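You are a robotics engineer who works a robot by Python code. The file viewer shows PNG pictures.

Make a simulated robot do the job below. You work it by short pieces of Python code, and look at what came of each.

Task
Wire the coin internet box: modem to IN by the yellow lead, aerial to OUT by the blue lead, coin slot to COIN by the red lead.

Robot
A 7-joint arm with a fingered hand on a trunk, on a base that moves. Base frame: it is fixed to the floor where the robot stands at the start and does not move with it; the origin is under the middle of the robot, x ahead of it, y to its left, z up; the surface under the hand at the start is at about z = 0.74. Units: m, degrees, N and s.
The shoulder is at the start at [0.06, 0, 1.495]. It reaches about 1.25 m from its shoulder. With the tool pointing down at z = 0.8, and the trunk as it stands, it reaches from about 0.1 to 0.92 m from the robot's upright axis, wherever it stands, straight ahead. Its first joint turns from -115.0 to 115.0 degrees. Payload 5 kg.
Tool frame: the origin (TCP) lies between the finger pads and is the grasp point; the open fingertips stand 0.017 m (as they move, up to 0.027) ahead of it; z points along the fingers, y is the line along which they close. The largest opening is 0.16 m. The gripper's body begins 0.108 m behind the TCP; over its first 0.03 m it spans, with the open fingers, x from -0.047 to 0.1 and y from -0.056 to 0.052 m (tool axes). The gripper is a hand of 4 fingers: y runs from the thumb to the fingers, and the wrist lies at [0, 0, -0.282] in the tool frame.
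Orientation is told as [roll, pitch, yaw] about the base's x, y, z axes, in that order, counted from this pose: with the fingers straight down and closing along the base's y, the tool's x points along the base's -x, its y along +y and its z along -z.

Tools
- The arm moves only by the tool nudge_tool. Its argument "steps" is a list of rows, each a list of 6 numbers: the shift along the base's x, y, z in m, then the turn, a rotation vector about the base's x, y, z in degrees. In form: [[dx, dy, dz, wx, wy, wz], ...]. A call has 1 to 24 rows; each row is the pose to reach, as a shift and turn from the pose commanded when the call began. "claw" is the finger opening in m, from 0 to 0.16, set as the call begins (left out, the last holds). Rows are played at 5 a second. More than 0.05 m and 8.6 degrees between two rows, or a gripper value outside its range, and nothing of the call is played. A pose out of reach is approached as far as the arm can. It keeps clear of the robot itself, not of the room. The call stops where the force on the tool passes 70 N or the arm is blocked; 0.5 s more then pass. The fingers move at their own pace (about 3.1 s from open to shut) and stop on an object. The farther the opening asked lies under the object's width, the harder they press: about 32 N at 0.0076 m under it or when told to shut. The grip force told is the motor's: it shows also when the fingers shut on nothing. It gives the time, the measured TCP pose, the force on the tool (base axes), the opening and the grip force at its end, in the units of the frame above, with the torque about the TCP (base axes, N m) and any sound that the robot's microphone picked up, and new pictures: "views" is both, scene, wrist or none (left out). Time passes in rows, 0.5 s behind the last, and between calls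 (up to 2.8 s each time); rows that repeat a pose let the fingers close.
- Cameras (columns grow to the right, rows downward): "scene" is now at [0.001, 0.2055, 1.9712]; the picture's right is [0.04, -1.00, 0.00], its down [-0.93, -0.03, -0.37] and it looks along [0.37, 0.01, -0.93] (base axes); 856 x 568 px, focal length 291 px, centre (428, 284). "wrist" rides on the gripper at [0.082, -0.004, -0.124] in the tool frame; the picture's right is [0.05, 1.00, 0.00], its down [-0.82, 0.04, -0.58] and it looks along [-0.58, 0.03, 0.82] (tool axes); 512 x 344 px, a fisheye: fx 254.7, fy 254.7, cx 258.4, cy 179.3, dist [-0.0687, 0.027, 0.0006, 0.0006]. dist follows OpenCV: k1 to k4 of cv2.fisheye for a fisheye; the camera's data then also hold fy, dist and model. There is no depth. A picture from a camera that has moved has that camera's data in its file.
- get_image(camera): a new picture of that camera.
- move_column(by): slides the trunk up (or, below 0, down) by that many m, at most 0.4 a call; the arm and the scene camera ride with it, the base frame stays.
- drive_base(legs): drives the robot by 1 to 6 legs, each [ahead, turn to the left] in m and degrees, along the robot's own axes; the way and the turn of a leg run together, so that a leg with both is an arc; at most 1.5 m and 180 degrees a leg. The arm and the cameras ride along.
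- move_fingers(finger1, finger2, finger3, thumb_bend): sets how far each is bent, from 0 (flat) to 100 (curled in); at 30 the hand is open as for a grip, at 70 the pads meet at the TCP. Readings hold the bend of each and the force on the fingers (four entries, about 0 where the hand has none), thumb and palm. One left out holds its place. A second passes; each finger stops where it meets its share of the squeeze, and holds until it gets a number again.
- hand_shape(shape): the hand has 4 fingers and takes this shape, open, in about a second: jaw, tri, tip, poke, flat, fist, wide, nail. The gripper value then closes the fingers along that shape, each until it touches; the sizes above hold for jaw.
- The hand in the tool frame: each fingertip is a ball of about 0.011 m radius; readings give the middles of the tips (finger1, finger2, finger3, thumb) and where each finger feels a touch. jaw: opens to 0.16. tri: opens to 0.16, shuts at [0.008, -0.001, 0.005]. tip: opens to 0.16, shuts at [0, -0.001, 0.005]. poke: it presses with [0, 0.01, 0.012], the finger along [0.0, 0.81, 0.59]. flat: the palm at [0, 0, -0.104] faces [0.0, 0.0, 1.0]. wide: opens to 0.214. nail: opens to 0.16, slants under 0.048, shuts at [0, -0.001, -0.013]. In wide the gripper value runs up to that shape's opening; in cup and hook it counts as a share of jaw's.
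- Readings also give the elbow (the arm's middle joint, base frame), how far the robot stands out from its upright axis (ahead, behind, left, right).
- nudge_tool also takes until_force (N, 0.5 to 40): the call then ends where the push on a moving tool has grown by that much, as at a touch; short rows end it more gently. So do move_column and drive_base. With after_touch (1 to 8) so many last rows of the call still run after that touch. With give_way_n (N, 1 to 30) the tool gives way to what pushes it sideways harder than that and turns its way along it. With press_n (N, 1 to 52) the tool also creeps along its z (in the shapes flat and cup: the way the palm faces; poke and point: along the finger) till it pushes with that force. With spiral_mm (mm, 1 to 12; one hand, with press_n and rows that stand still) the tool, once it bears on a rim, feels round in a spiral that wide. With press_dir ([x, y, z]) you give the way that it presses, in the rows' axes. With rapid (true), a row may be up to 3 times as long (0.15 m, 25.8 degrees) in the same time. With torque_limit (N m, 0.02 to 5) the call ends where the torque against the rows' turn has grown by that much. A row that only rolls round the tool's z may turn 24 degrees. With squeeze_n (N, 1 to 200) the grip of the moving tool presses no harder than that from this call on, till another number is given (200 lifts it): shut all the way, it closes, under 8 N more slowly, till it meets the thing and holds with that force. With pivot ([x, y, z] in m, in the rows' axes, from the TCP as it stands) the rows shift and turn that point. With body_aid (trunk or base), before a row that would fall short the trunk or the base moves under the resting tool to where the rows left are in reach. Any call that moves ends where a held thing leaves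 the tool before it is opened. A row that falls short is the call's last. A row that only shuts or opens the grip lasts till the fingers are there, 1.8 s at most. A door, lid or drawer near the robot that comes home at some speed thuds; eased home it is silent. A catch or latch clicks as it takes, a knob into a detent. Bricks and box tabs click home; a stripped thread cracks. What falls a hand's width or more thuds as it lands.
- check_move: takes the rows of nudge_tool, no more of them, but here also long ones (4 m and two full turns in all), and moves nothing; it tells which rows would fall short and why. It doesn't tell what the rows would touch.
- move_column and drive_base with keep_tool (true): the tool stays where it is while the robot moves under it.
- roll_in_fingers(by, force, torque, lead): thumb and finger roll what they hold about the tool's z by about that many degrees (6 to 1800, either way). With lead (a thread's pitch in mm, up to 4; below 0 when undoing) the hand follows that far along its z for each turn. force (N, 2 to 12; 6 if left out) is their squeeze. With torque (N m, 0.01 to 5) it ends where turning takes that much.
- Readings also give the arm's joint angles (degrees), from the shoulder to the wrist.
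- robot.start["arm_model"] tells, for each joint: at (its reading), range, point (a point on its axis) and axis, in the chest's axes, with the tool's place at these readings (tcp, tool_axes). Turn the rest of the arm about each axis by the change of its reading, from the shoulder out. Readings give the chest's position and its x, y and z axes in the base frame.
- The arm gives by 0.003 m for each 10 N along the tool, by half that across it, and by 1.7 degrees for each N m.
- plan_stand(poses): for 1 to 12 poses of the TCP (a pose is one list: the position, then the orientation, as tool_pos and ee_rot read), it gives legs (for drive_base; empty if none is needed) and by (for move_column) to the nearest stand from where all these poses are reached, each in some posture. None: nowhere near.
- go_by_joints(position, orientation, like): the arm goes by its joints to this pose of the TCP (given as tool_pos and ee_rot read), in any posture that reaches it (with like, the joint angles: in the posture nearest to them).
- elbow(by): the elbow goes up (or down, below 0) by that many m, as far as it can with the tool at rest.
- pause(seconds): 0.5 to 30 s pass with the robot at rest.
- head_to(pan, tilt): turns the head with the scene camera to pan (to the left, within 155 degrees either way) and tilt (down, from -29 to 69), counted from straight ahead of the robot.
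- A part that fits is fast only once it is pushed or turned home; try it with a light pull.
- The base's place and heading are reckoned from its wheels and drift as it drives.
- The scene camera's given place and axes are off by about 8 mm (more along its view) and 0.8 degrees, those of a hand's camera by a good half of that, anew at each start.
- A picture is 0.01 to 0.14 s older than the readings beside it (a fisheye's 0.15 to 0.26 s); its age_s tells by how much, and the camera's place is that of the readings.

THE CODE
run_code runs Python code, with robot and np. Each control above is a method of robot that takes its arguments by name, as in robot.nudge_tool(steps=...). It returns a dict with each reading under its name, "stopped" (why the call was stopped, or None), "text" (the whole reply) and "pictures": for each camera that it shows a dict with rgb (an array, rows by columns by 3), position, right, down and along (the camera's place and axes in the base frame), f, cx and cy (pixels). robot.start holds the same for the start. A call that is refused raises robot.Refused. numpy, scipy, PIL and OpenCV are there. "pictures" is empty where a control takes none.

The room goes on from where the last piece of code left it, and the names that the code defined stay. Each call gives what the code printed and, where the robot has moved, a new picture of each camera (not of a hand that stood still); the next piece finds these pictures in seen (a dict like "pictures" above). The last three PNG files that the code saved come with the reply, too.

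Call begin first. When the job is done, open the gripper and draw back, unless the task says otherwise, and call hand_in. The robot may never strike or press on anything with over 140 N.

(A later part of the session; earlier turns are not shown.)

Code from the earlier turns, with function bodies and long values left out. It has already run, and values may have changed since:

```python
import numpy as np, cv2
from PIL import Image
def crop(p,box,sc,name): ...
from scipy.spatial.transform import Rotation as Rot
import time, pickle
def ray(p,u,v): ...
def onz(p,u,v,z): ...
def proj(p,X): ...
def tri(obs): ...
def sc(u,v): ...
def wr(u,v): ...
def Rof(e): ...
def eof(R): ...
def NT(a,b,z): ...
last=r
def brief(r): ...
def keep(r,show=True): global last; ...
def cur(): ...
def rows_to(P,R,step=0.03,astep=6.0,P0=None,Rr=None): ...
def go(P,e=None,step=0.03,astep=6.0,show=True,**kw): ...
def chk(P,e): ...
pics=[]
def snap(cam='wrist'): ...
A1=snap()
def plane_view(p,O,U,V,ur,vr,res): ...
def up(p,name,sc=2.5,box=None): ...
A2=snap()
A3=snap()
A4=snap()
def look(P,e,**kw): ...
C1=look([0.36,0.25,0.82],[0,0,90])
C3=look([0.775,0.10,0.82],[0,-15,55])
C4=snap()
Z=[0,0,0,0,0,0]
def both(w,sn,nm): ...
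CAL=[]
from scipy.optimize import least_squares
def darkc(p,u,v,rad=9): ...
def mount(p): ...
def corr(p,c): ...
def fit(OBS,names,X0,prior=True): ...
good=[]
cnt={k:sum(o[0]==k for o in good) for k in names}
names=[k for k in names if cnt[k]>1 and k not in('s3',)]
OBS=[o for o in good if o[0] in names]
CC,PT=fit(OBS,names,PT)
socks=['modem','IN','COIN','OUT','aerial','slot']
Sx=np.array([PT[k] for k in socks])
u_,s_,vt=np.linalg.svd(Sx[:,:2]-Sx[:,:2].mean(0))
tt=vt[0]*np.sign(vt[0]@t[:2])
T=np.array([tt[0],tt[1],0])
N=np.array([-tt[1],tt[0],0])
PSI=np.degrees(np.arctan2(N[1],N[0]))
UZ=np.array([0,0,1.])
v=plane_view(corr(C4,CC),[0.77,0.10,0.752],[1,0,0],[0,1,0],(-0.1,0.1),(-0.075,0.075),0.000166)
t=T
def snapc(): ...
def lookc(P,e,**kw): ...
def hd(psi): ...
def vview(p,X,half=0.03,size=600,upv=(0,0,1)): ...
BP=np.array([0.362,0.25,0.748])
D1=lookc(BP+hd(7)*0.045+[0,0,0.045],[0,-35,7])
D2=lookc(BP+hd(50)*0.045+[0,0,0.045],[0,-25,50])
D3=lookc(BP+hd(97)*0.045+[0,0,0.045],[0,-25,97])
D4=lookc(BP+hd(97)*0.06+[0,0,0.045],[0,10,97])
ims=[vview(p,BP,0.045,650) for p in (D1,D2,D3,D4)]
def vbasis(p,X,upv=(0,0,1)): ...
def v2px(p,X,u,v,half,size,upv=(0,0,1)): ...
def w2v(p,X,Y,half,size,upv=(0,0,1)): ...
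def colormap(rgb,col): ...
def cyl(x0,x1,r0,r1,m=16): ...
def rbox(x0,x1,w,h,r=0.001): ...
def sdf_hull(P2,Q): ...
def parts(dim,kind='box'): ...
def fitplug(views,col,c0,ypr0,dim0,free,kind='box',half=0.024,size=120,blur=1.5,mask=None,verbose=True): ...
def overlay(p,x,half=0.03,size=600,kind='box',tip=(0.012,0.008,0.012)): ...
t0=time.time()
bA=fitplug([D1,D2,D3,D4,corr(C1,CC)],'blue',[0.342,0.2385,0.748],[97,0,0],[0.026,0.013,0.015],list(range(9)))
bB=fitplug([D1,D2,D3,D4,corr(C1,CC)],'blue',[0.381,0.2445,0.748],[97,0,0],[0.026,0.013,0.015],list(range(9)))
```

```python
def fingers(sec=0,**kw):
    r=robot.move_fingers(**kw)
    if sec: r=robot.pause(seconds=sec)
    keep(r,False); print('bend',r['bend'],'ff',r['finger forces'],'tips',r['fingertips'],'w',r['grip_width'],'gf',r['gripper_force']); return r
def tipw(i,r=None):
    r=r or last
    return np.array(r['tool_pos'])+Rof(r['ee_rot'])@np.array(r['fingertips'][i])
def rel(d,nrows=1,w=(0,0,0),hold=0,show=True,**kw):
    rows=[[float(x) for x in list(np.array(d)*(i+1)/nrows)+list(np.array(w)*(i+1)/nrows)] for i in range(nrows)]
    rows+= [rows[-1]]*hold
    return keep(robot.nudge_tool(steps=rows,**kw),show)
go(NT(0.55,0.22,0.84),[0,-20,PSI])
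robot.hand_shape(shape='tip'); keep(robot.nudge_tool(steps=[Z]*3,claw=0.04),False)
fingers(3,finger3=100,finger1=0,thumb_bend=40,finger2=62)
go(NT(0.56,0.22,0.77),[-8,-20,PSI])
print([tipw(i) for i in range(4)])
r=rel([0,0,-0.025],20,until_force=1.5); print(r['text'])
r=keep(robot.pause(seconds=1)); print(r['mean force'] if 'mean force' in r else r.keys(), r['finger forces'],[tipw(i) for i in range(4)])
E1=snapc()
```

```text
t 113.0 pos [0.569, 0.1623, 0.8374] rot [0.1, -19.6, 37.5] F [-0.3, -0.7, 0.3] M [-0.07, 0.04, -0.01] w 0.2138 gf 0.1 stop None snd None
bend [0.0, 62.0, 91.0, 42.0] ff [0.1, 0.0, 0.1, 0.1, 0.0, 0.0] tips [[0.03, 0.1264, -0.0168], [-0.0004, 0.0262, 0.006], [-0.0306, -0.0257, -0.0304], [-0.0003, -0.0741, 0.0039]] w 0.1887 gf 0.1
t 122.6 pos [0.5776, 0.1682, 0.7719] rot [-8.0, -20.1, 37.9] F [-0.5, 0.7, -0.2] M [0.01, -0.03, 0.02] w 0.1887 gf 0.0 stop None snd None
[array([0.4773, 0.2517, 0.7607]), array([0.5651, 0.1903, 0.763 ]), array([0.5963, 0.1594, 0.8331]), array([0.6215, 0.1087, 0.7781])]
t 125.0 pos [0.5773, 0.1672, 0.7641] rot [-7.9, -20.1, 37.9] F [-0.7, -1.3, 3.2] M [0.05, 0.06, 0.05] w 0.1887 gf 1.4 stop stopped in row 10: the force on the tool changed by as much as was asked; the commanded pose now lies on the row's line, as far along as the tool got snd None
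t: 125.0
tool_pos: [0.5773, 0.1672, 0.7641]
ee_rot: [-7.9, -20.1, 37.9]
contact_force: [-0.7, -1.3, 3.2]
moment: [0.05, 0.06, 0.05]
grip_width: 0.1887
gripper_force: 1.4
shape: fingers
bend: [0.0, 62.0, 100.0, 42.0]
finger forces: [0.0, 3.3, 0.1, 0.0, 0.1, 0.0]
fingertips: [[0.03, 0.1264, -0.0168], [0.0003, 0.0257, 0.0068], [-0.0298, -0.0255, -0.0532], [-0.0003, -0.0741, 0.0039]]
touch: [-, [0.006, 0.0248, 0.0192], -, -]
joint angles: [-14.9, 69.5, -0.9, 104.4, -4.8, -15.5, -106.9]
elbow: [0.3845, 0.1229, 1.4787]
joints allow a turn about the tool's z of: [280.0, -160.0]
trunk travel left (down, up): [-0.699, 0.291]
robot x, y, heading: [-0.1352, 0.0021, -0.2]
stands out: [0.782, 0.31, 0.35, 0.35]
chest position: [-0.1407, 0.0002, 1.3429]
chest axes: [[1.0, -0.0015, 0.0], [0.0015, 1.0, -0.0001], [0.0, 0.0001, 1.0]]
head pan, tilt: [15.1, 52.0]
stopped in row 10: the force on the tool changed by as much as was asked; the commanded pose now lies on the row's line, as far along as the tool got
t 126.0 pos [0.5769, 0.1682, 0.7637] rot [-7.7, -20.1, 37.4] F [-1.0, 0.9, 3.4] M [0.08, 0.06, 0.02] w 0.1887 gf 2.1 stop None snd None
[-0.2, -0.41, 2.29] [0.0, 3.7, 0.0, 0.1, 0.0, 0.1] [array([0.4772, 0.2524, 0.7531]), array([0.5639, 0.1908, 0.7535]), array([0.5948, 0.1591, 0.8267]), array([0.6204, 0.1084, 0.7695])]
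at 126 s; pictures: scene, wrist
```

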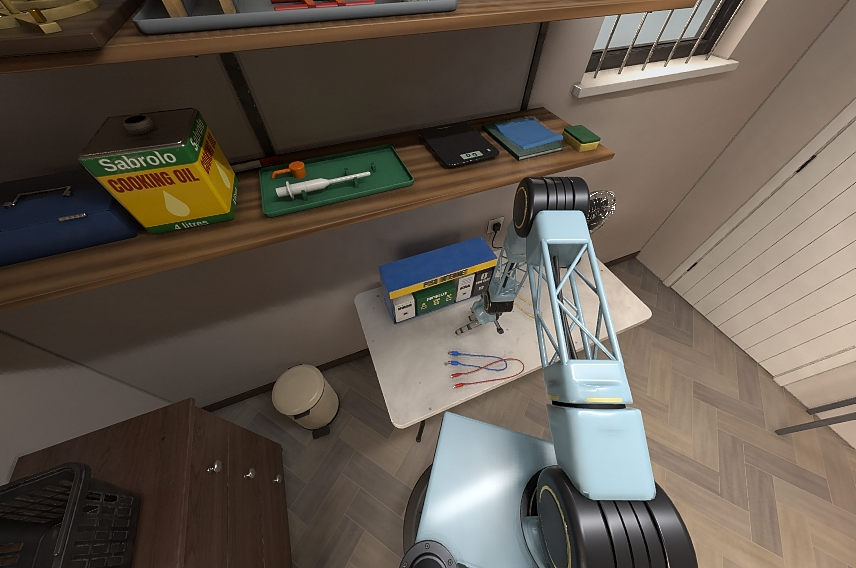

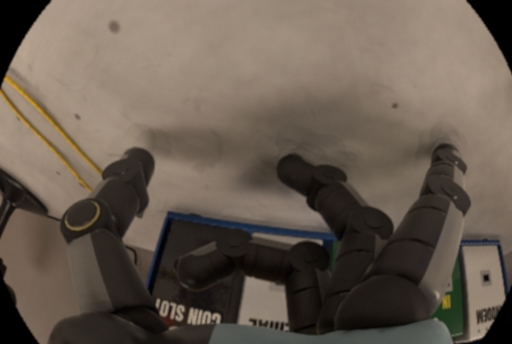

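```python
rel([0,0,0.06],3)
YP=np.array([0.766,0.106,0.748])
fingers(1,finger2=40)
Yv=[]
for off,e in [((-0.06,-0.06,0.07),[0,-30,58]),((-0.02,-0.035,0.05),[0,-30,58]),((0.02,-0.07,0.06),[0,-20,85]),((0.0,-0.03,0.07),[0,-10,65]),((-0.04,-0.06,0.06),[10,-20,20])]:
    P=YP+off; R=Rof(e)
    pts=np.array(last['fingertips']+[[-0.045,0.05,-0.04],[-0.045,-0.03,-0.04],[-0.05,0.055,-0.11],[-0.05,-0.055,-0.11],[0,-0.07,-0.04]])@R.T+P
    print('N',pts@N,'\nT',pts@T)
```

```text
t 127.3 pos [0.5767, 0.1686, 0.8219] rot [-8.0, -20.2, 37.4] F [-1.5, 0.4, -0.8] M [-0.04, 0.0, 0.0] w 0.1887 gf 0.0 stop None snd None
bend [0.0, 40.0, 100.0, 42.0] ff [0.0, 0.0, 0.0, 0.1, 0.0, 0.0] tips [[0.03, 0.1264, -0.0168], [0.0001, 0.0695, 0.0067], [-0.0298, -0.0255, -0.0532], [0.0006, -0.0731, 0.0037]] w 0.1879 gf 0.0
N [0.5109 0.566  0.5952 0.6138 0.5875 0.6153 0.557  0.5953 0.5927] 
T [0.2883 0.3285 0.419  0.4629 0.3413 0.4163 0.3473 0.4504 0.4674]
N [0.5578 0.6129 0.6422 0.6607 0.6344 0.6623 0.6039 0.6422 0.6396] 
T [0.2929 0.3332 0.4236 0.4675 0.346  0.421  0.3519 0.4551 0.472 ]
N [0.5284 0.5947 0.6697 0.6986 0.6269 0.6858 0.6102 0.6911 0.6865] 
T [0.3909 0.4029 0.4617 0.5006 0.3967 0.4509 0.4074 0.482  0.5091]
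N [0.566  0.6219 0.6825 0.6866 0.6631 0.6999 0.6544 0.705  0.6789] 
T [0.3104 0.3455 0.4211 0.4726 0.3461 0.4172 0.345  0.4427 0.4731]
N [0.6004 0.6222 0.6036 0.5861 0.6404 0.621  0.6199 0.5933 0.571 ] 
T [0.2786 0.3401 0.4433 0.4765 0.3746 0.4511 0.3756 0.4808 0.4765]
at 129 s; pictures: scene, wrist
```

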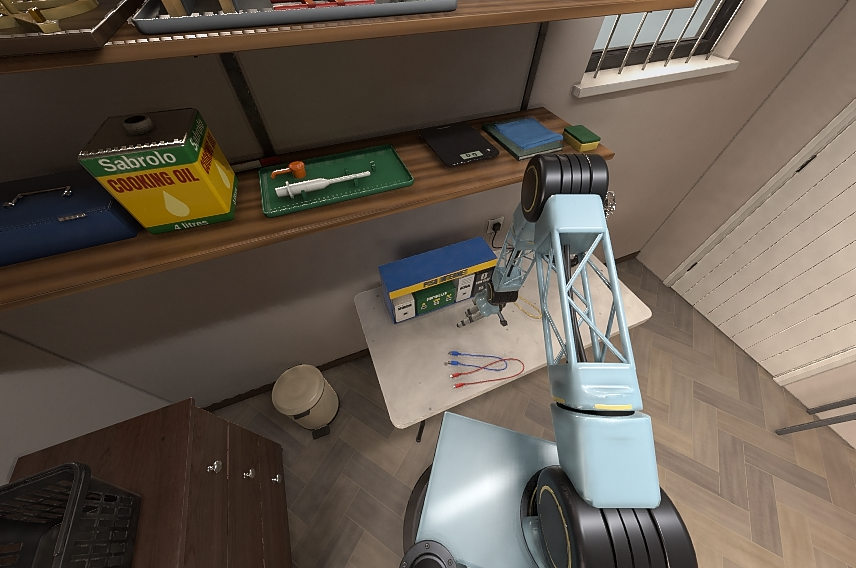

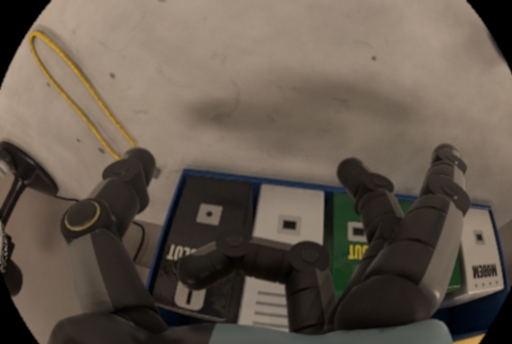

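```python
Yv=[]
for off,e in [((-0.04,-0.06,0.06),[10,-20,20]),((-0.06,-0.06,0.07),[0,-30,58]),((-0.02,-0.035,0.05),[0,-30,58]),((0.02,-0.07,0.06),[0,-20,75]),((0.0,-0.03,0.07),[0,-10,65])]:
    Yv.append(look(YP+off,e))
    if np.linalg.norm(last['contact_force'])>3 or max(last['finger forces'])>1: print('contact');break
print(last['joint angles'])
im=Image.new('RGB',(768*2,516*3))
for i,p in enumerate(Yv+[E1]): im.paste(Image.fromarray(p['rgb']).resize((768,516),Image.LANCZOS),(768*(i%2),516*(i//2)))
im.save('a.png')
```

```text
t 131.3 pos [0.7266, 0.0444, 0.8087] rot [10.1, -19.7, 20.4] F [0.3, 0.0, 0.4] M [-0.04, 0.01, 0.0] w 0.1879 gf 0.0 stop None snd None
t 133.6 pos [0.7072, 0.047, 0.8182] rot [-0.3, -30.2, 58.3] F [-0.1, 0.1, 0.6] M [-0.04, 0.02, -0.01] w 0.1879 gf 0.1 stop None snd None
t 134.9 pos [0.746, 0.0712, 0.7979] rot [0.5, -30.0, 58.0] F [0.1, 0.0, -0.3] M [-0.03, 0.05, 0.01] w 0.1879 gf 0.1 stop None snd None
t 136.7 pos [0.7837, 0.0355, 0.8078] rot [-0.1, -20.0, 74.9] F [0.7, -0.5, 0.2] M [0.03, 0.03, -0.02] w 0.1879 gf 0.0 stop None snd None
t 138.4 pos [0.768, 0.0753, 0.8181] rot [-0.1, -9.7, 64.5] F [-0.1, -0.5, 0.1] M [0.0, -0.01, 0.0] w 0.1879 gf 0.1 stop None snd None
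[14.0, 81.3, 32.5, 62.8, -36.7, 40.5, -135.1]
at 139 s; pictures: scene, wrist, a.png
```

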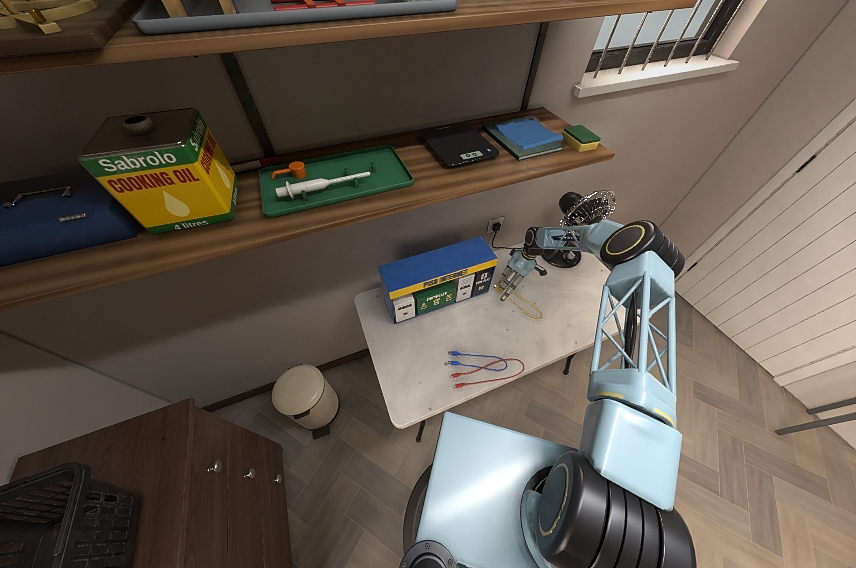

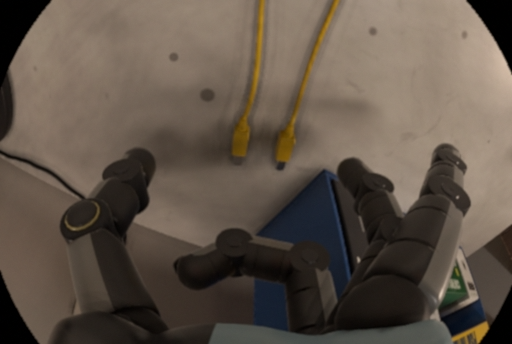

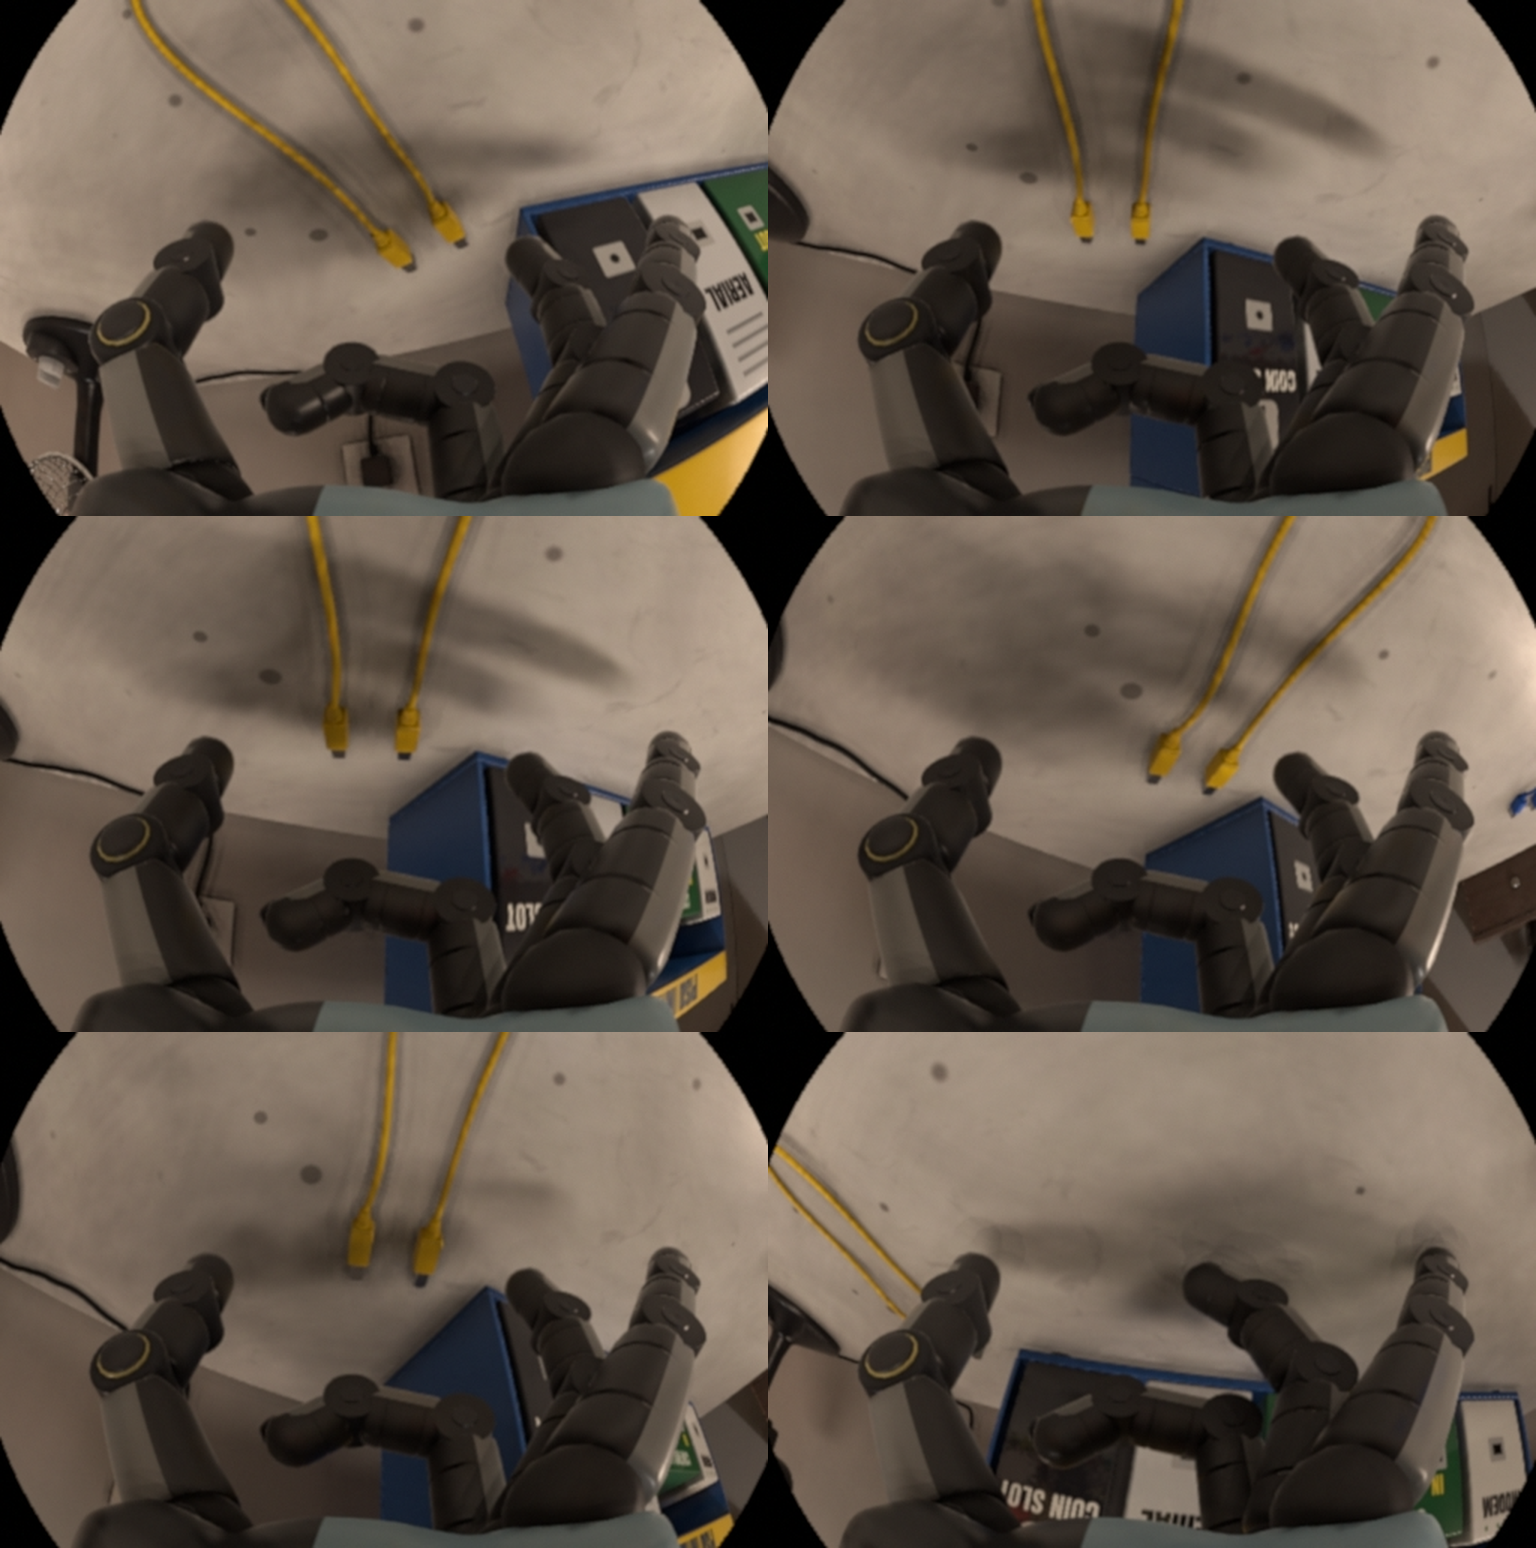

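```python
q=corr(Yv[4],CC)
SP={'sA':onz(q,311/1.5,(1174-1032)/1.5,0.74),'sB':onz(q,260/1.5,(1117-1032)/1.5,0.74),'sC':onz(q,559/1.5,(1079-1032)/1.5,0.74),'sD':onz(q,697/1.5,(1084-1032)/1.5,0.74),
    'sE':onz(corr(Yv[0],CC),175/1.5,100/1.5,0.74),'s2':PT['s2'],'sF':onz(D4,364,207,0.74),'sG':onz(D1,*v2px(D1,BP,135,533,0.045,650),0.74)}
for k in socks: SP[k]=PT[k]
rawpics=[p for p in pics if not any(p is a for a in (A1,A2,A3,A4,C3))]
print(len(rawpics))
OB=[]
for p in rawpics:
    q=corr(p,CC)
    for k,X in SP.items():
        uv=proj(q,X)
        if np.hypot(uv[0]-258,uv[1]-179)>245 or (X-q['position'])@q['along']<0: continue
        c=darkc(p,uv[0],uv[1],10 if k in('sG','sA') else (9 if k in socks else 6))
        if c is None: continue
        if np.linalg.norm(c[0]-uv)>3.5: continue
        # finger occlusion / area check
        D=np.linalg.norm(X-q['position']); cosv=abs((X-q['position'])@(N if k in socks else UZ))/D
        area=c[1]*(D/254.7)**2/cosv*1e6
        OB.append((k,p,c[0],area))
OBS2=[]
for k in SP:
    a=np.array([o[3] for o in OB if o[0]==k]); 
    if len(a)==0: continue
    m=np.median(a); print(k,len(a),round(m,1),np.round(a/m,1))
    OBS2+=[o[:3] for o in OB if o[0]==k and 0.72<o[3]/m<1.35]
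names2=[k for k in SP if sum(o[0]==k for o in OBS2)>=3]; OBS2=[o for o in OBS2 if o[0] in names2]
t0=time.time()
CC2,PT2=fit(OBS2,names2,SP); print(time.time()-t0)
```

```text
33
sA 15 116.0 [1.1 1.  1.  1.  1.  1.  0.9 0.9 1.  1.1 1.  1.  0.9 0.9 1. ]
sB 16 50.3 [0.8 1.3 1.3 1.3 1.3 1.3 0.9 0.8 2.2 1.1 1.3 0.8 0.8 0.8 0.8 0.8]
sC 18 34.5 [1.  1.  1.1 1.1 1.1 1.1 0.9 0.9 1.9 1.5 1.  3.4 1.  0.9 1.  1.  0.9 1. ]
sD 12 40.4 [1.1 1.  0.9 1.  1.  0.9 1.1 1.1 1.  1.3 1.  1.2]
sE 7 56.3 [1.1 0.9 1.  1.  1.  0.6 0.6]
s2 20 12.4 [0.8 1.7 1.9 0.9 0.9 1.1 0.9 1.  0.8 1.2 0.8 1.  1.  0.8 1.9 1.  0.8 2.1 3.4 2.3]
sF 4 21.7 [0.9 0.8 1.4 1.1]
modem 14 127.9 [1.6 1.  1.  1.  0.8 0.9 0.9 1.  0.9 0.9 1.  1.  1.7 2.1]
IN 14 98.0 [0.8 0.8 0.7 0.7 0.9 1.2 1.1 1.1 1.1 0.9 1.1 1.  1.  1. ]
COIN 14 26.7 [0.8 1.  1.  0.8 1.  1.1 1.  1.1 1.  1.  1.2 1.  0.9 1.1]
OUT 13 103.4 [1.1 0.9 1.  0.7 1.  1.1 1.  1.1 0.8 1.1 1.1 0.9 1. ]
aerial 16 114.4 [1.  1.  1.  1.  1.  1.  1.  1.  1.  1.1 1.2 1.  1.  1.  1.  1. ]
slot 14 26.5 [1.  1.  1.  1.  1.  0.7 0.8 0.6 1.1 0.7 0.9 1.  1.  1. ]
cal [ 6.2581 -2.4566 -5.3388] [-0.177   0.2983 -0.0119] sd [0.5358 0.8035 0.6354] [0.0907 0.0576 0.0514] rms px 0.14947637887205886
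view noise [0.3835 0.2421 0.3982] [0.0521 0.0603 0.0503]
sA [0.7931 0.0468 0.7392] n,t 0.6566 0.4474 [0.5787 0.4695 0.9499]
sB [0.8015 0.0034 0.7394] n,t 0.6367 0.4869 [0.6074 0.4661 0.9672]
sC [0.6485 0.0374 0.739 ] n,t 0.5363 0.3665 [0.5162 0.4307 0.9013]
sD [0.55   0.0527 0.7388] n,t 0.4677 0.2942 [0.529  0.4439 0.9119]
sE [ 1701.7877  -781.8957 -1117.0359] n,t 869.8499 1658.5546 [3.3654e+10 1.5468e+10 2.2114e+10]
s2 [0.4877 0.2003 0.7391] n,t 0.5085 0.1393 [0.4968 0.4355 0.8996]
sF [0.2336 0.3492 0.7381] n,t 0.3982 -0.1338 [0.7276 1.171  1.2689]
modem [0.4752 0.4791 0.7991] n,t 0.6688 -0.0891 [0.5791 0.8254 0.9501]
IN [0.5251 0.4139 0.7993] n,t 0.6686 -0.007 [0.5621 0.5517 0.9177]
COIN [0.5606 0.368  0.7992] n,t 0.6687 0.051 [0.5576 0.485  0.9076]
OUT [0.596  0.3221 0.7992] n,t 0.6686 0.109 [0.5414 0.4562 0.9032]
aerial [0.6417 0.2626 0.7992] n,t 0.6685 0.184 [0.5301 0.4383 0.9012]
slot [0.6927 0.196  0.7992] n,t 0.6682 0.268 [0.5071 0.4464 0.9099]
33.37726187705994
at 139 s; pictures: none, as the robot has not moved
```

```python
CC=CC2; PT=PT2
Yc=[corr(p,CC) for p in Yv]
y1=fitplug(Yc,'yellow',[0.75,0.116,0.747],[58,0,0],[0.025,0.012,0.016],list(range(9)))
y2=fitplug(Yc,'yellow',[0.783,0.095,0.747],[55,0,0],[0.025,0.012,0.016],list(range(9)))
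Image.fromarray(np.vstack([np.hstack([overlay(p,b,size=320) for p in Yc]) for b in (y1,y2)])).save('a.png')
for y in (y1,y2): print(y[:3]@N,y[:3]@T)
q=Yc[2]; print('corner',onz(q,478/1.5,(753-516)/1.5,0.739)@N,onz(q,478/1.5,(753-516)/1.5,0.739)@T)
```

```text
fit c [749.7666 114.5487 748.3541] ypr [57.8515 -2.812  -2.5635] dim [23.3246 11.3832 13.2381] rms 0.16252464172511932
fit c [783.7284  94.1184 748.2565] ypr [58.3818 -1.5455 -2.3897] dim [23.0912 11.7618 13.7071] rms 0.17536781538359789
663.6162748666997 367.26669961207733
678.0274712166521 404.1871264467037
corner 0.6807319724159077 0.3056763768012838
at 139 s; pictures: a.png
```

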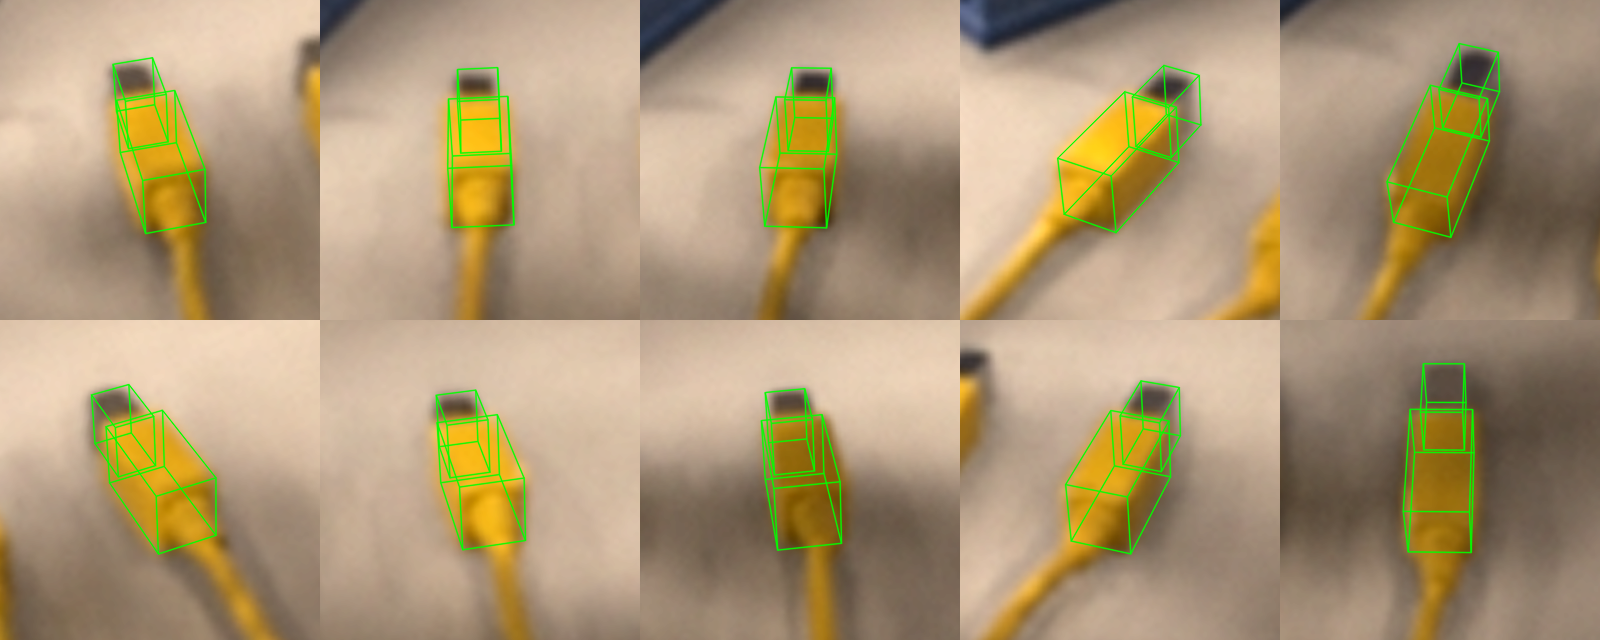

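```python
def colormap(rgb,col):
    f=rgb.astype(float)+4; r,g,b=f[...,0],f[...,1],f[...,2]; s=r+g+b
    if col=='blue': return np.clip(((b-r)/s+0.02)/0.25,0,1)
    if col=='yellow': return np.clip(((np.minimum(r,g*1.2)-b)/s-0.10)/0.2,0,1)
    if col=='red': return np.clip(((r-g)/s-0.07)/0.24,0,1)
y1=fitplug(Yc,'yellow',[0.75,0.116,0.747],[58,0,0],[0.025,0.012,0.016],[0,1,2,3,6,7,8])
y2=fitplug(Yc,'yellow',[0.783,0.095,0.747],[55,0,0],[0.025,0.012,0.016],[0,1,2,3,6,7,8])
fingers(1,finger2=62)
F2=np.array([0,0.026,0.0062])
def put(tp,X,e,**kw):
    R=Rof(e) if np.ndim(e)==1 else e
    return go(np.array(X)-R@tp,R,**kw)
e=[0,-25,58]; yd=Rof(e)[:,1]
tg=y2[:3]/1000-yd*0.003; tg[2]=0.79
put(F2,tg,e); 
tg[2]=0.774; put(F2,tg,e,step=0.005); keep(robot.pause(seconds=0.5)); print(tipw(1),tg,last['finger forces'])
G=snapc(); crop(G,(150,60,400,230),5,'a.png')
```

```text
fit c [749.7819 114.7508 747.9905] ypr [57.8816  0.      0.    ] dim [24.9747 12.3431 14.3919] rms 0.17874632887644282
fit c [783.6577  94.1813 748.0861] ypr [58.6139  0.      0.    ] dim [25.1216 12.7709 14.3684] rms 0.18281617437766248
bend [0.0, 62.0, 100.0, 42.0] ff [0.0, 0.0, 0.0, 0.0, 0.0, 0.0] tips [[0.03, 0.1264, -0.0168], [-0.0002, 0.0267, 0.0063], [-0.0298, -0.0255, -0.0532], [0.0004, -0.0741, 0.0047]] w 0.1885 gf 0.0
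t 142.4 pos [0.805, 0.0759, 0.7947] rot [0.3, -25.1, 58.0] F [-0.1, -0.4, -1.0] M [0.0, -0.01, -0.01] w 0.1887 gf 0.1 stop None snd None
t 143.5 pos [0.8077, 0.0766, 0.7798] rot [0.2, -25.2, 58.0] F [-0.9, -0.7, -0.3] M [0.01, 0.01, -0.02] w 0.1887 gf 0.0 stop None snd None
t 144.0 pos [0.8079, 0.0766, 0.7796] rot [0.2, -25.2, 58.0] F [0.1, 0.5, 0.3] M [0.01, -0.01, -0.01] w 0.1887 gf 0.0 stop None snd None
[0.7867 0.0932 0.7741] [0.7862 0.0926 0.774 ] [0.1, 0.0, 0.0, 0.0, 0.1, 0.1]
at 144 s; pictures: scene, wrist, a.png
```

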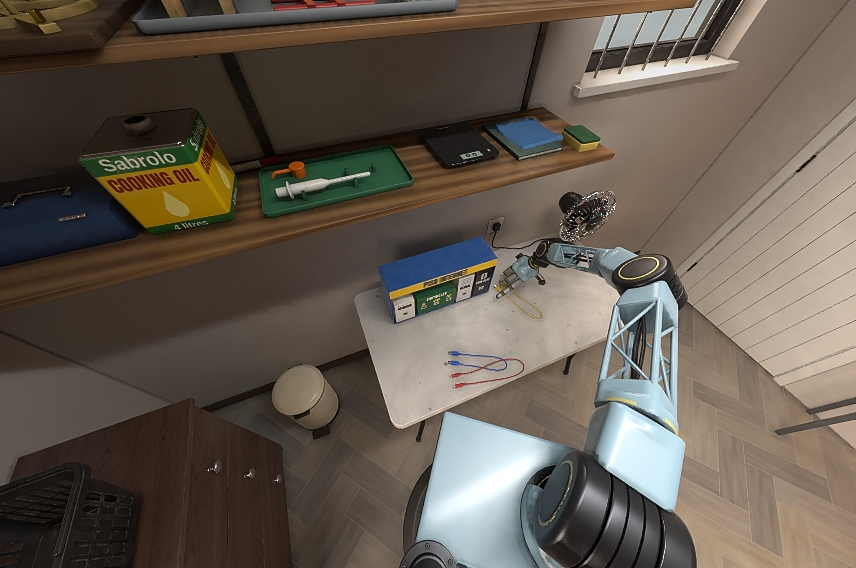

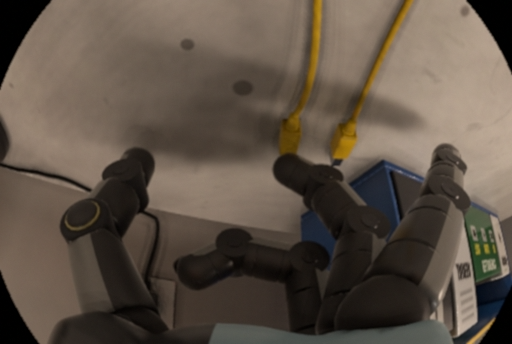

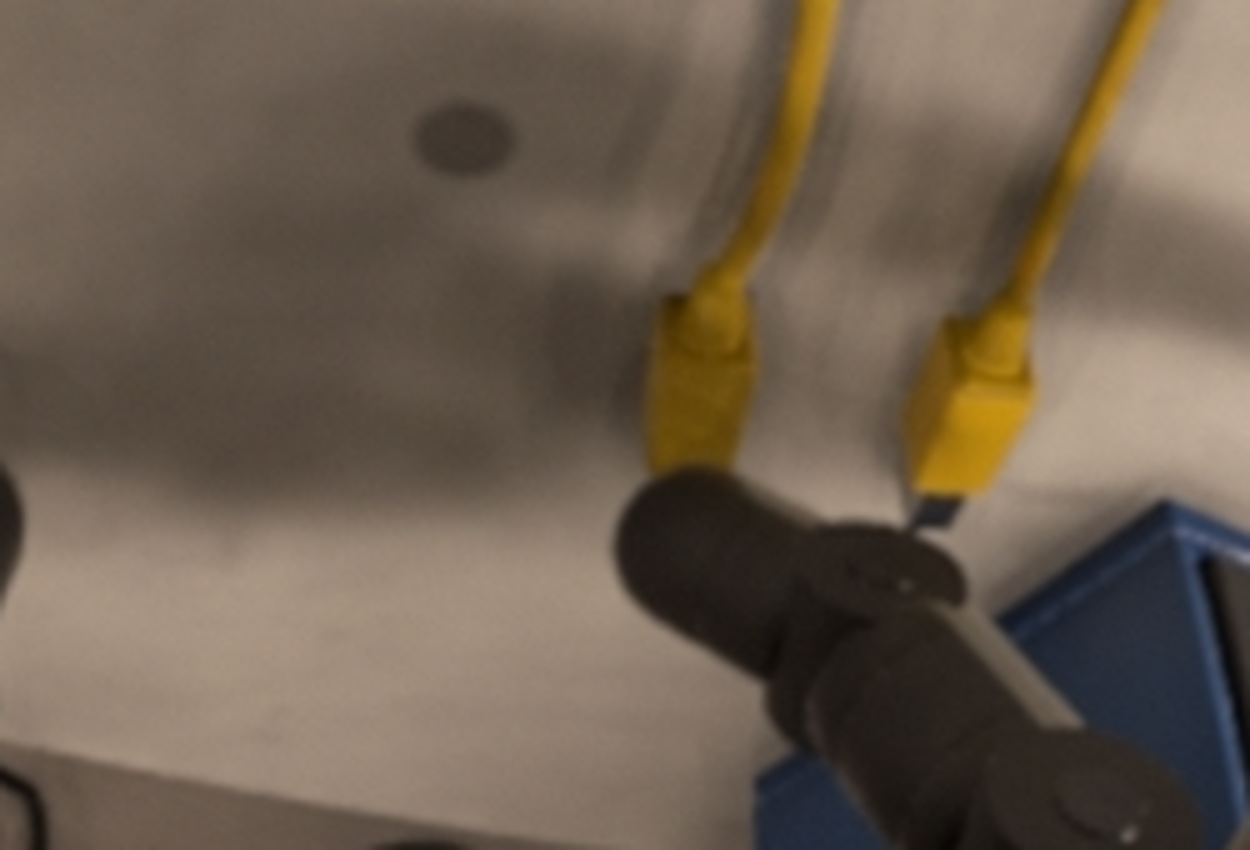

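```python
print('ball px pred',(proj(G,tipw(1))-[150,60]+0.5)*5)
def touch_down(idx=1,thr=0.8,maxn=12,st=0.001):
    for i in range(maxn):
        r=rel([0,0,-st],show=False)
        print(round(tipw(idx)[2],4),r['finger forces'],r['contact_force'])
        if r['finger forces'][idx]>thr or max(r['finger forces'])>3: break
    print(r['touch'] if 'touch' in r else None)
touch_down()
ims=[snapc()]
for k in range(2):
    r=rel(-yd*0.006,3); print(r['finger forces'],r.get('touch')); ims.append(snapc())
Image.fromarray(np.hstack([cv2.resize(p['rgb'][90:210,240:370],None,fx=4,fy=4,interpolation=cv2.INTER_CUBIC) for p in ims])).save('a.png')
```

```text
ball px pred [690.0628 556.2898]
0.7732 [0.1, 0.1, 0.0, 0.0, 0.0, 0.1] [-0.2, -0.6, 0.8]
0.7734 [0.0, 0.1, 0.0, 0.0, 0.0, 0.0] [0.3, -0.8, 0.0]
0.7724 [0.0, 0.0, 0.1, 0.0, 0.1, 0.0] [0.4, 0.2, -0.2]
0.7706 [0.0, 0.0, 0.0, 0.0, 0.0, 0.1] [-0.6, -0.4, -0.8]
0.7695 [0.1, 0.1, 0.0, 0.1, 0.0, 0.0] [-0.2, -0.4, -0.1]
0.7688 [0.1, 0.5, 0.0, 0.0, 0.0, 0.0] [-0.3, 0.2, 1.3]
0.7688 [0.0, 0.6, 0.0, 0.1, 0.0, 0.0] [-0.6, 1.3, 0.2]
0.7687 [0.0, 4.6, 0.0, 0.1, 0.0, 0.0] [-1.4, -0.4, 4.2]
[None, [0.0057, 0.0245, 0.0186], None, None]
t 149.0 pos [0.8146, 0.0738, 0.772] rot [0.2, -25.3, 57.8] F [0.0, 0.0, 1.0] M [0.03, -0.02, 0.01] w 0.1887 gf 0.8 stop None snd None
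[0.0, 1.5, 0.0, 0.1, 0.0, 0.0] [None, [0.0056, 0.0229, 0.0191], None, None]
t 150.2 pos [0.8178, 0.0719, 0.7732] rot [0.1, -25.2, 58.0] F [0.4, -0.3, -0.1] M [-0.04, -0.01, -0.02] w 0.1887 gf 0.0 stop None snd None
[0.0, 0.0, 0.1, 0.0, 0.0, 0.0] None
at 150 s; pictures: scene, wrist, a.png
```

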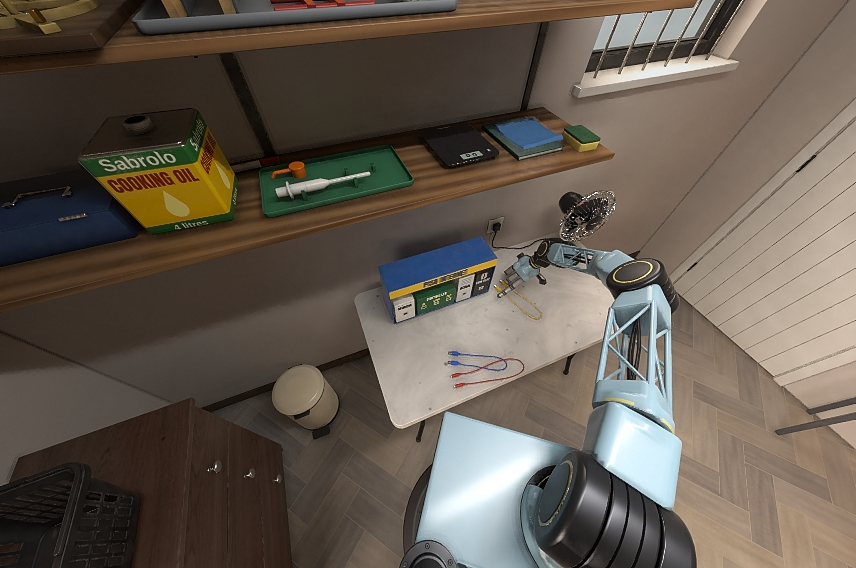

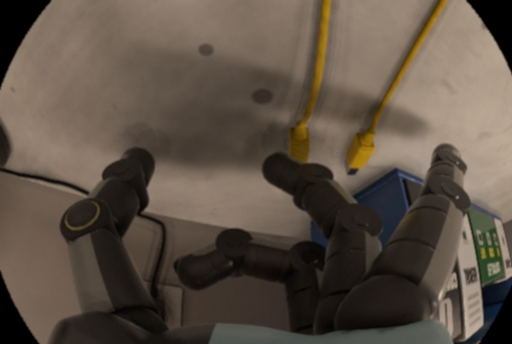

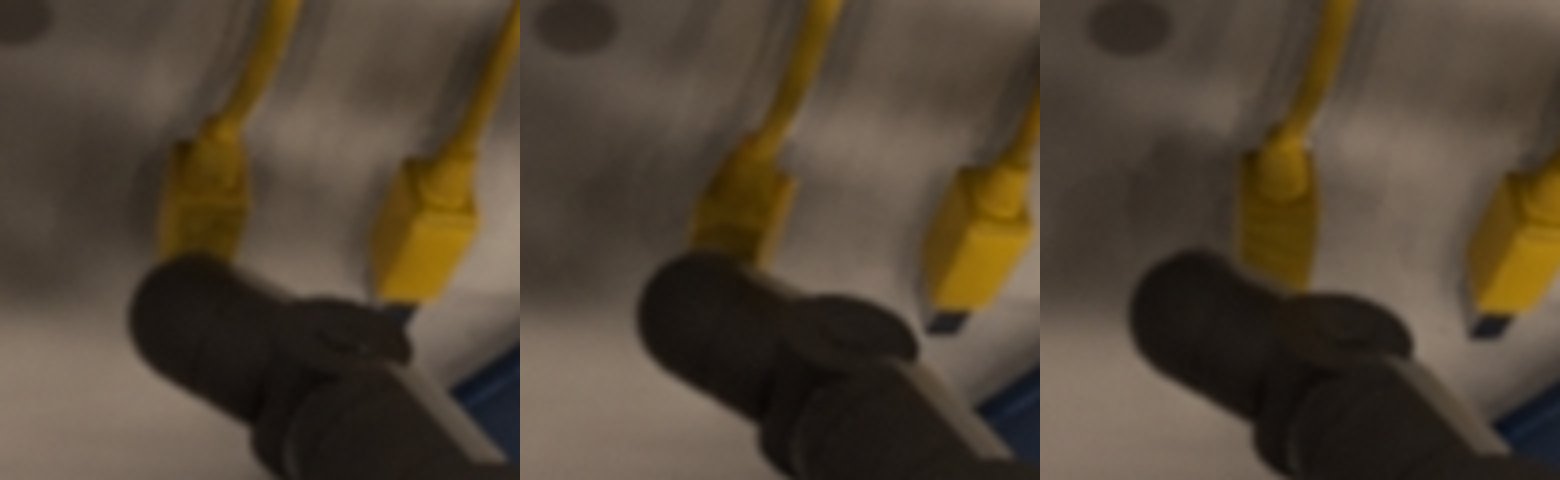

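```python
rel([0,0,0.012],2); keep(robot.pause(seconds=0.5),False); G=snapc()
DIM=[0.025,0.012,0.016]
y2=fitplug([G],'yellow',[0.7837,0.094,0.7475],[58,0,0],DIM,[0,1,3])
tg=y2[:3]/1000+yd*0.002; tg[2]=0.780; put(F2,tg,e); tg[2]=0.7705; put(F2,tg,e,step=0.004)
r=robot.nudge_tool(steps=[Z]*5,press_n=2,press_dir=[0,0,-1]); keep(r); print(r['finger forces'],r.get('touch'),tipw(1))
ims=[snapc()]
def strip(ims,box=(220,80,380,220),nm='a.png',sc=3):
    Image.fromarray(np.hstack([cv2.resize(np.clip(p['rgb'][box[1]:box[3],box[0]:box[2]]*1.4,0,255).astype(np.uint8),None,fx=sc,fy=sc,interpolation=cv2.INTER_CUBIC) for p in ims])).save(nm)
for k in range(2):
    r=rel(-yd*0.007,12,press_n=2,press_dir=[0,0,-1]); print(r['finger forces'],r.get('touch'),tipw(1)); ims.append(snapc())
strip(ims)
```

```text
t 151.2 pos [0.8187, 0.0725, 0.784] rot [0.1, -25.2, 58.0] F [-0.6, -0.1, 0.8] M [0.0, 0.0, 0.0] w 0.1887 gf 0.1 stop None snd None
fit c [789.0471  89.5027 747.5   ] ypr [63.3852  0.      0.    ] dim [25. 12. 16.] rms 0.12906697613350515
t 152.4 pos [0.8073, 0.0739, 0.7862] rot [-0.3, -24.9, 58.1] F [-0.4, -0.2, -0.8] M [0.01, -0.03, 0.0] w 0.1887 gf 0.0 stop None snd None
t 153.2 pos [0.8084, 0.0735, 0.7754] rot [-0.3, -24.8, 58.2] F [0.1, -0.4, -0.5] M [-0.01, -0.02, -0.02] w 0.1887 gf 0.1 stop None snd None
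t 154.6 pos [0.8078, 0.0748, 0.7741] rot [-0.2, -24.8, 58.2] F [0.4, -0.3, 3.1] M [0.05, 0.04, 0.01] w 0.1887 gf 1.3 stop None snd None
[0.1, 2.9, 0.1, 0.1, 0.0, 0.0] [None, [0.0066, 0.0251, 0.0196], None, None] [0.7873 0.0909 0.7691]
t 157.5 pos [0.8134, 0.0703, 0.7735] rot [0.0, -25.0, 58.0] F [1.0, 0.6, 3.1] M [0.06, 0.04, -0.02] w 0.1887 gf 1.9 stop None snd None
[0.0, 3.7, 0.0, 0.1, 0.0, 0.0] [None, [0.0057, 0.0202, 0.0191], None, None] [0.7957 0.0837 0.7685]
t 160.2 pos [0.8191, 0.0667, 0.7704] rot [-0.1, -25.0, 58.1] F [0.8, -0.7, 1.4] M [0.01, 0.02, -0.01] w 0.1887 gf 0.4 stop None snd None
[0.1, 1.6, 0.0, 0.0, 0.1, 0.0] [None, [0.0054, 0.0306, 0.0141], None, None] [0.7987 0.0821 0.7657]
at 160 s; pictures: scene, wrist, a.png
```

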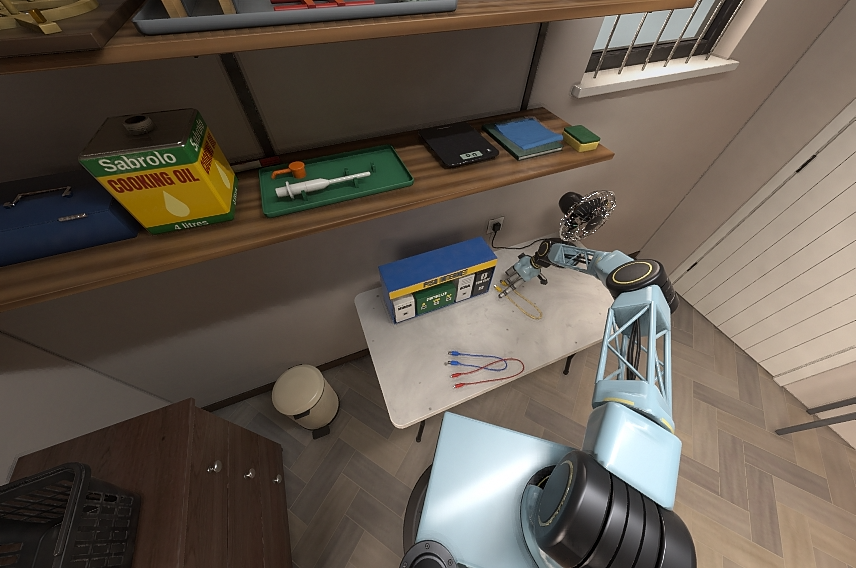

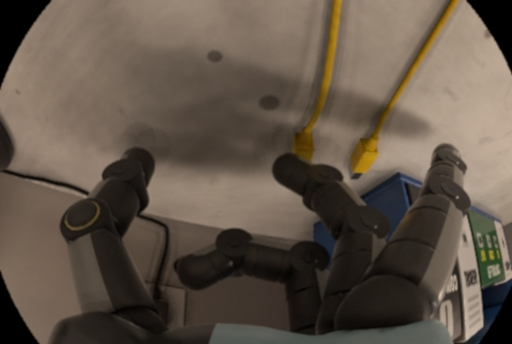

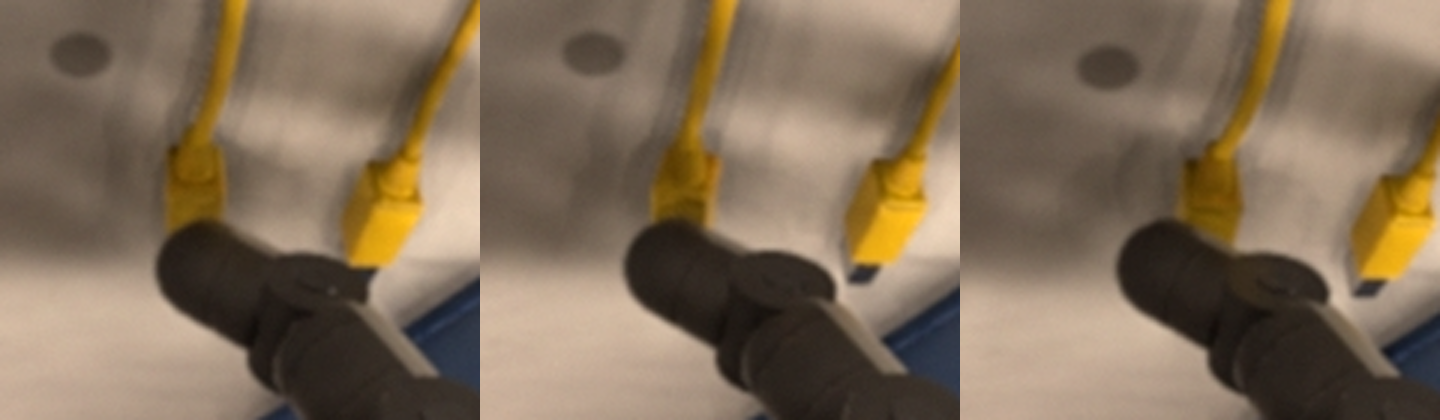

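```python
rel([0,0,0.05],3)
go(NT(0.56,0.30,0.86),[0,-25,PSI])
PATH={'f':[],'t':[]}; PI={}
fingers(1,thumb_bend=35)
for b in (66,70,74,77,80,83,86,90):
    r=robot.move_fingers(finger2=b); PATH['f'].append((b,r['fingertips'][1])); print('f',b,r['bend'][1],r['fingertips'][1],r['finger forces'][1])
    if b in (77,83): keep(robot.pause(seconds=0.5),False); PI['f%d'%b]=snapc()
fingers(1.5,finger2=35)
for b in (45,50,55,60,65,70,75,80,85,90,100):
    r=robot.move_fingers(thumb_bend=b); PATH['t'].append((b,r['fingertips'][3])); print('t',b,r['bend'][3],r['fingertips'][3],r['finger forces'][3])
    if b in (50,80,90,100): keep(robot.pause(seconds=0.5),False); PI['t%d'%b]=snapc()
im=Image.new('RGB',(768*2,516*3))
for i,p in enumerate(PI.values()): im.paste(Image.fromarray(p['rgb']).resize((768,516),Image.LANCZOS),(768*(i%2),516*(i//2)))
im.save('a.png')
```

```text
t 161.2 pos [0.8212, 0.0661, 0.8201] rot [-0.2, -25.0, 58.1] F [-0.2, 0.2, 0.0] M [-0.01, 0.0, -0.03] w 0.1887 gf 0.1 stop None snd None
t 163.1 pos [0.6257, 0.1052, 0.8625] rot [0.2, -25.3, 37.6] F [0.1, 0.3, -0.6] M [0.0, -0.04, 0.0] w 0.1887 gf 0.2 stop None snd None
bend [0.0, 62.0, 100.0, 36.0] ff [0.0, 0.1, 0.1, 0.0, 0.1, 0.0] tips [[0.03, 0.1264, -0.0168], [0.0002, 0.0269, 0.0074], [-0.0298, -0.0255, -0.0532], [-0.0001, -0.0868, 0.0039]] w 0.2021 gf 0.1
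f 66 66.0 [0.0001, 0.0192, 0.0068] 0.0
f 70 70.0 [0.0, 0.0104, 0.0071] 0.0
f 74 74.0 [0.0006, 0.0013, 0.0007] 0.1
f 77 77.0 [0.0002, -0.0042, -0.0041] 0.0
f 80 80.0 [-0.0004, -0.009, -0.0103] 0.0
f 83 83.0 [-0.0005, -0.0127, -0.0156] 0.0
f 86 86.0 [-0.0001, -0.0172, -0.0215] 0.0
f 90 90.0 [-0.0003, -0.0205, -0.0306] 0.1
bend [0.0, 38.0, 100.0, 36.0] ff [0.0, 0.0, 0.0, 0.0, 0.1, 0.0] tips [[0.03, 0.1264, -0.0168], [0.0001, 0.0736, 0.0056], [-0.0298, -0.0255, -0.0532], [0.0003, -0.0865, 0.004]] w 0.201 gf 0.1
t 45 44.0 [0.0004, -0.0628, 0.0038] 0.1
t 50 49.0 [0.0007, -0.0529, 0.0034] 0.0
t 55 55.0 [-0.0003, -0.0429, 0.0037] 0.1
t 60 60.0 [0.0005, -0.0341, 0.0035] 0.0
t 65 65.0 [0.0003, -0.0232, 0.004] 0.0
t 70 70.0 [0.0002, -0.0126, 0.0047] 0.1
t 75 74.0 [-0.0006, -0.0033, -0.0007] 0.0
t 80 79.0 [0.0, 0.0074, -0.0075] 0.0
t 85 84.0 [0.0003, 0.0135, -0.0147] 0.0
t 90 90.0 [-0.0004, 0.0213, -0.0225] 0.0
t 100 100.0 [0.0001, 0.031, -0.045] 0.0
at 188 s; pictures: scene, wrist, a.png
```

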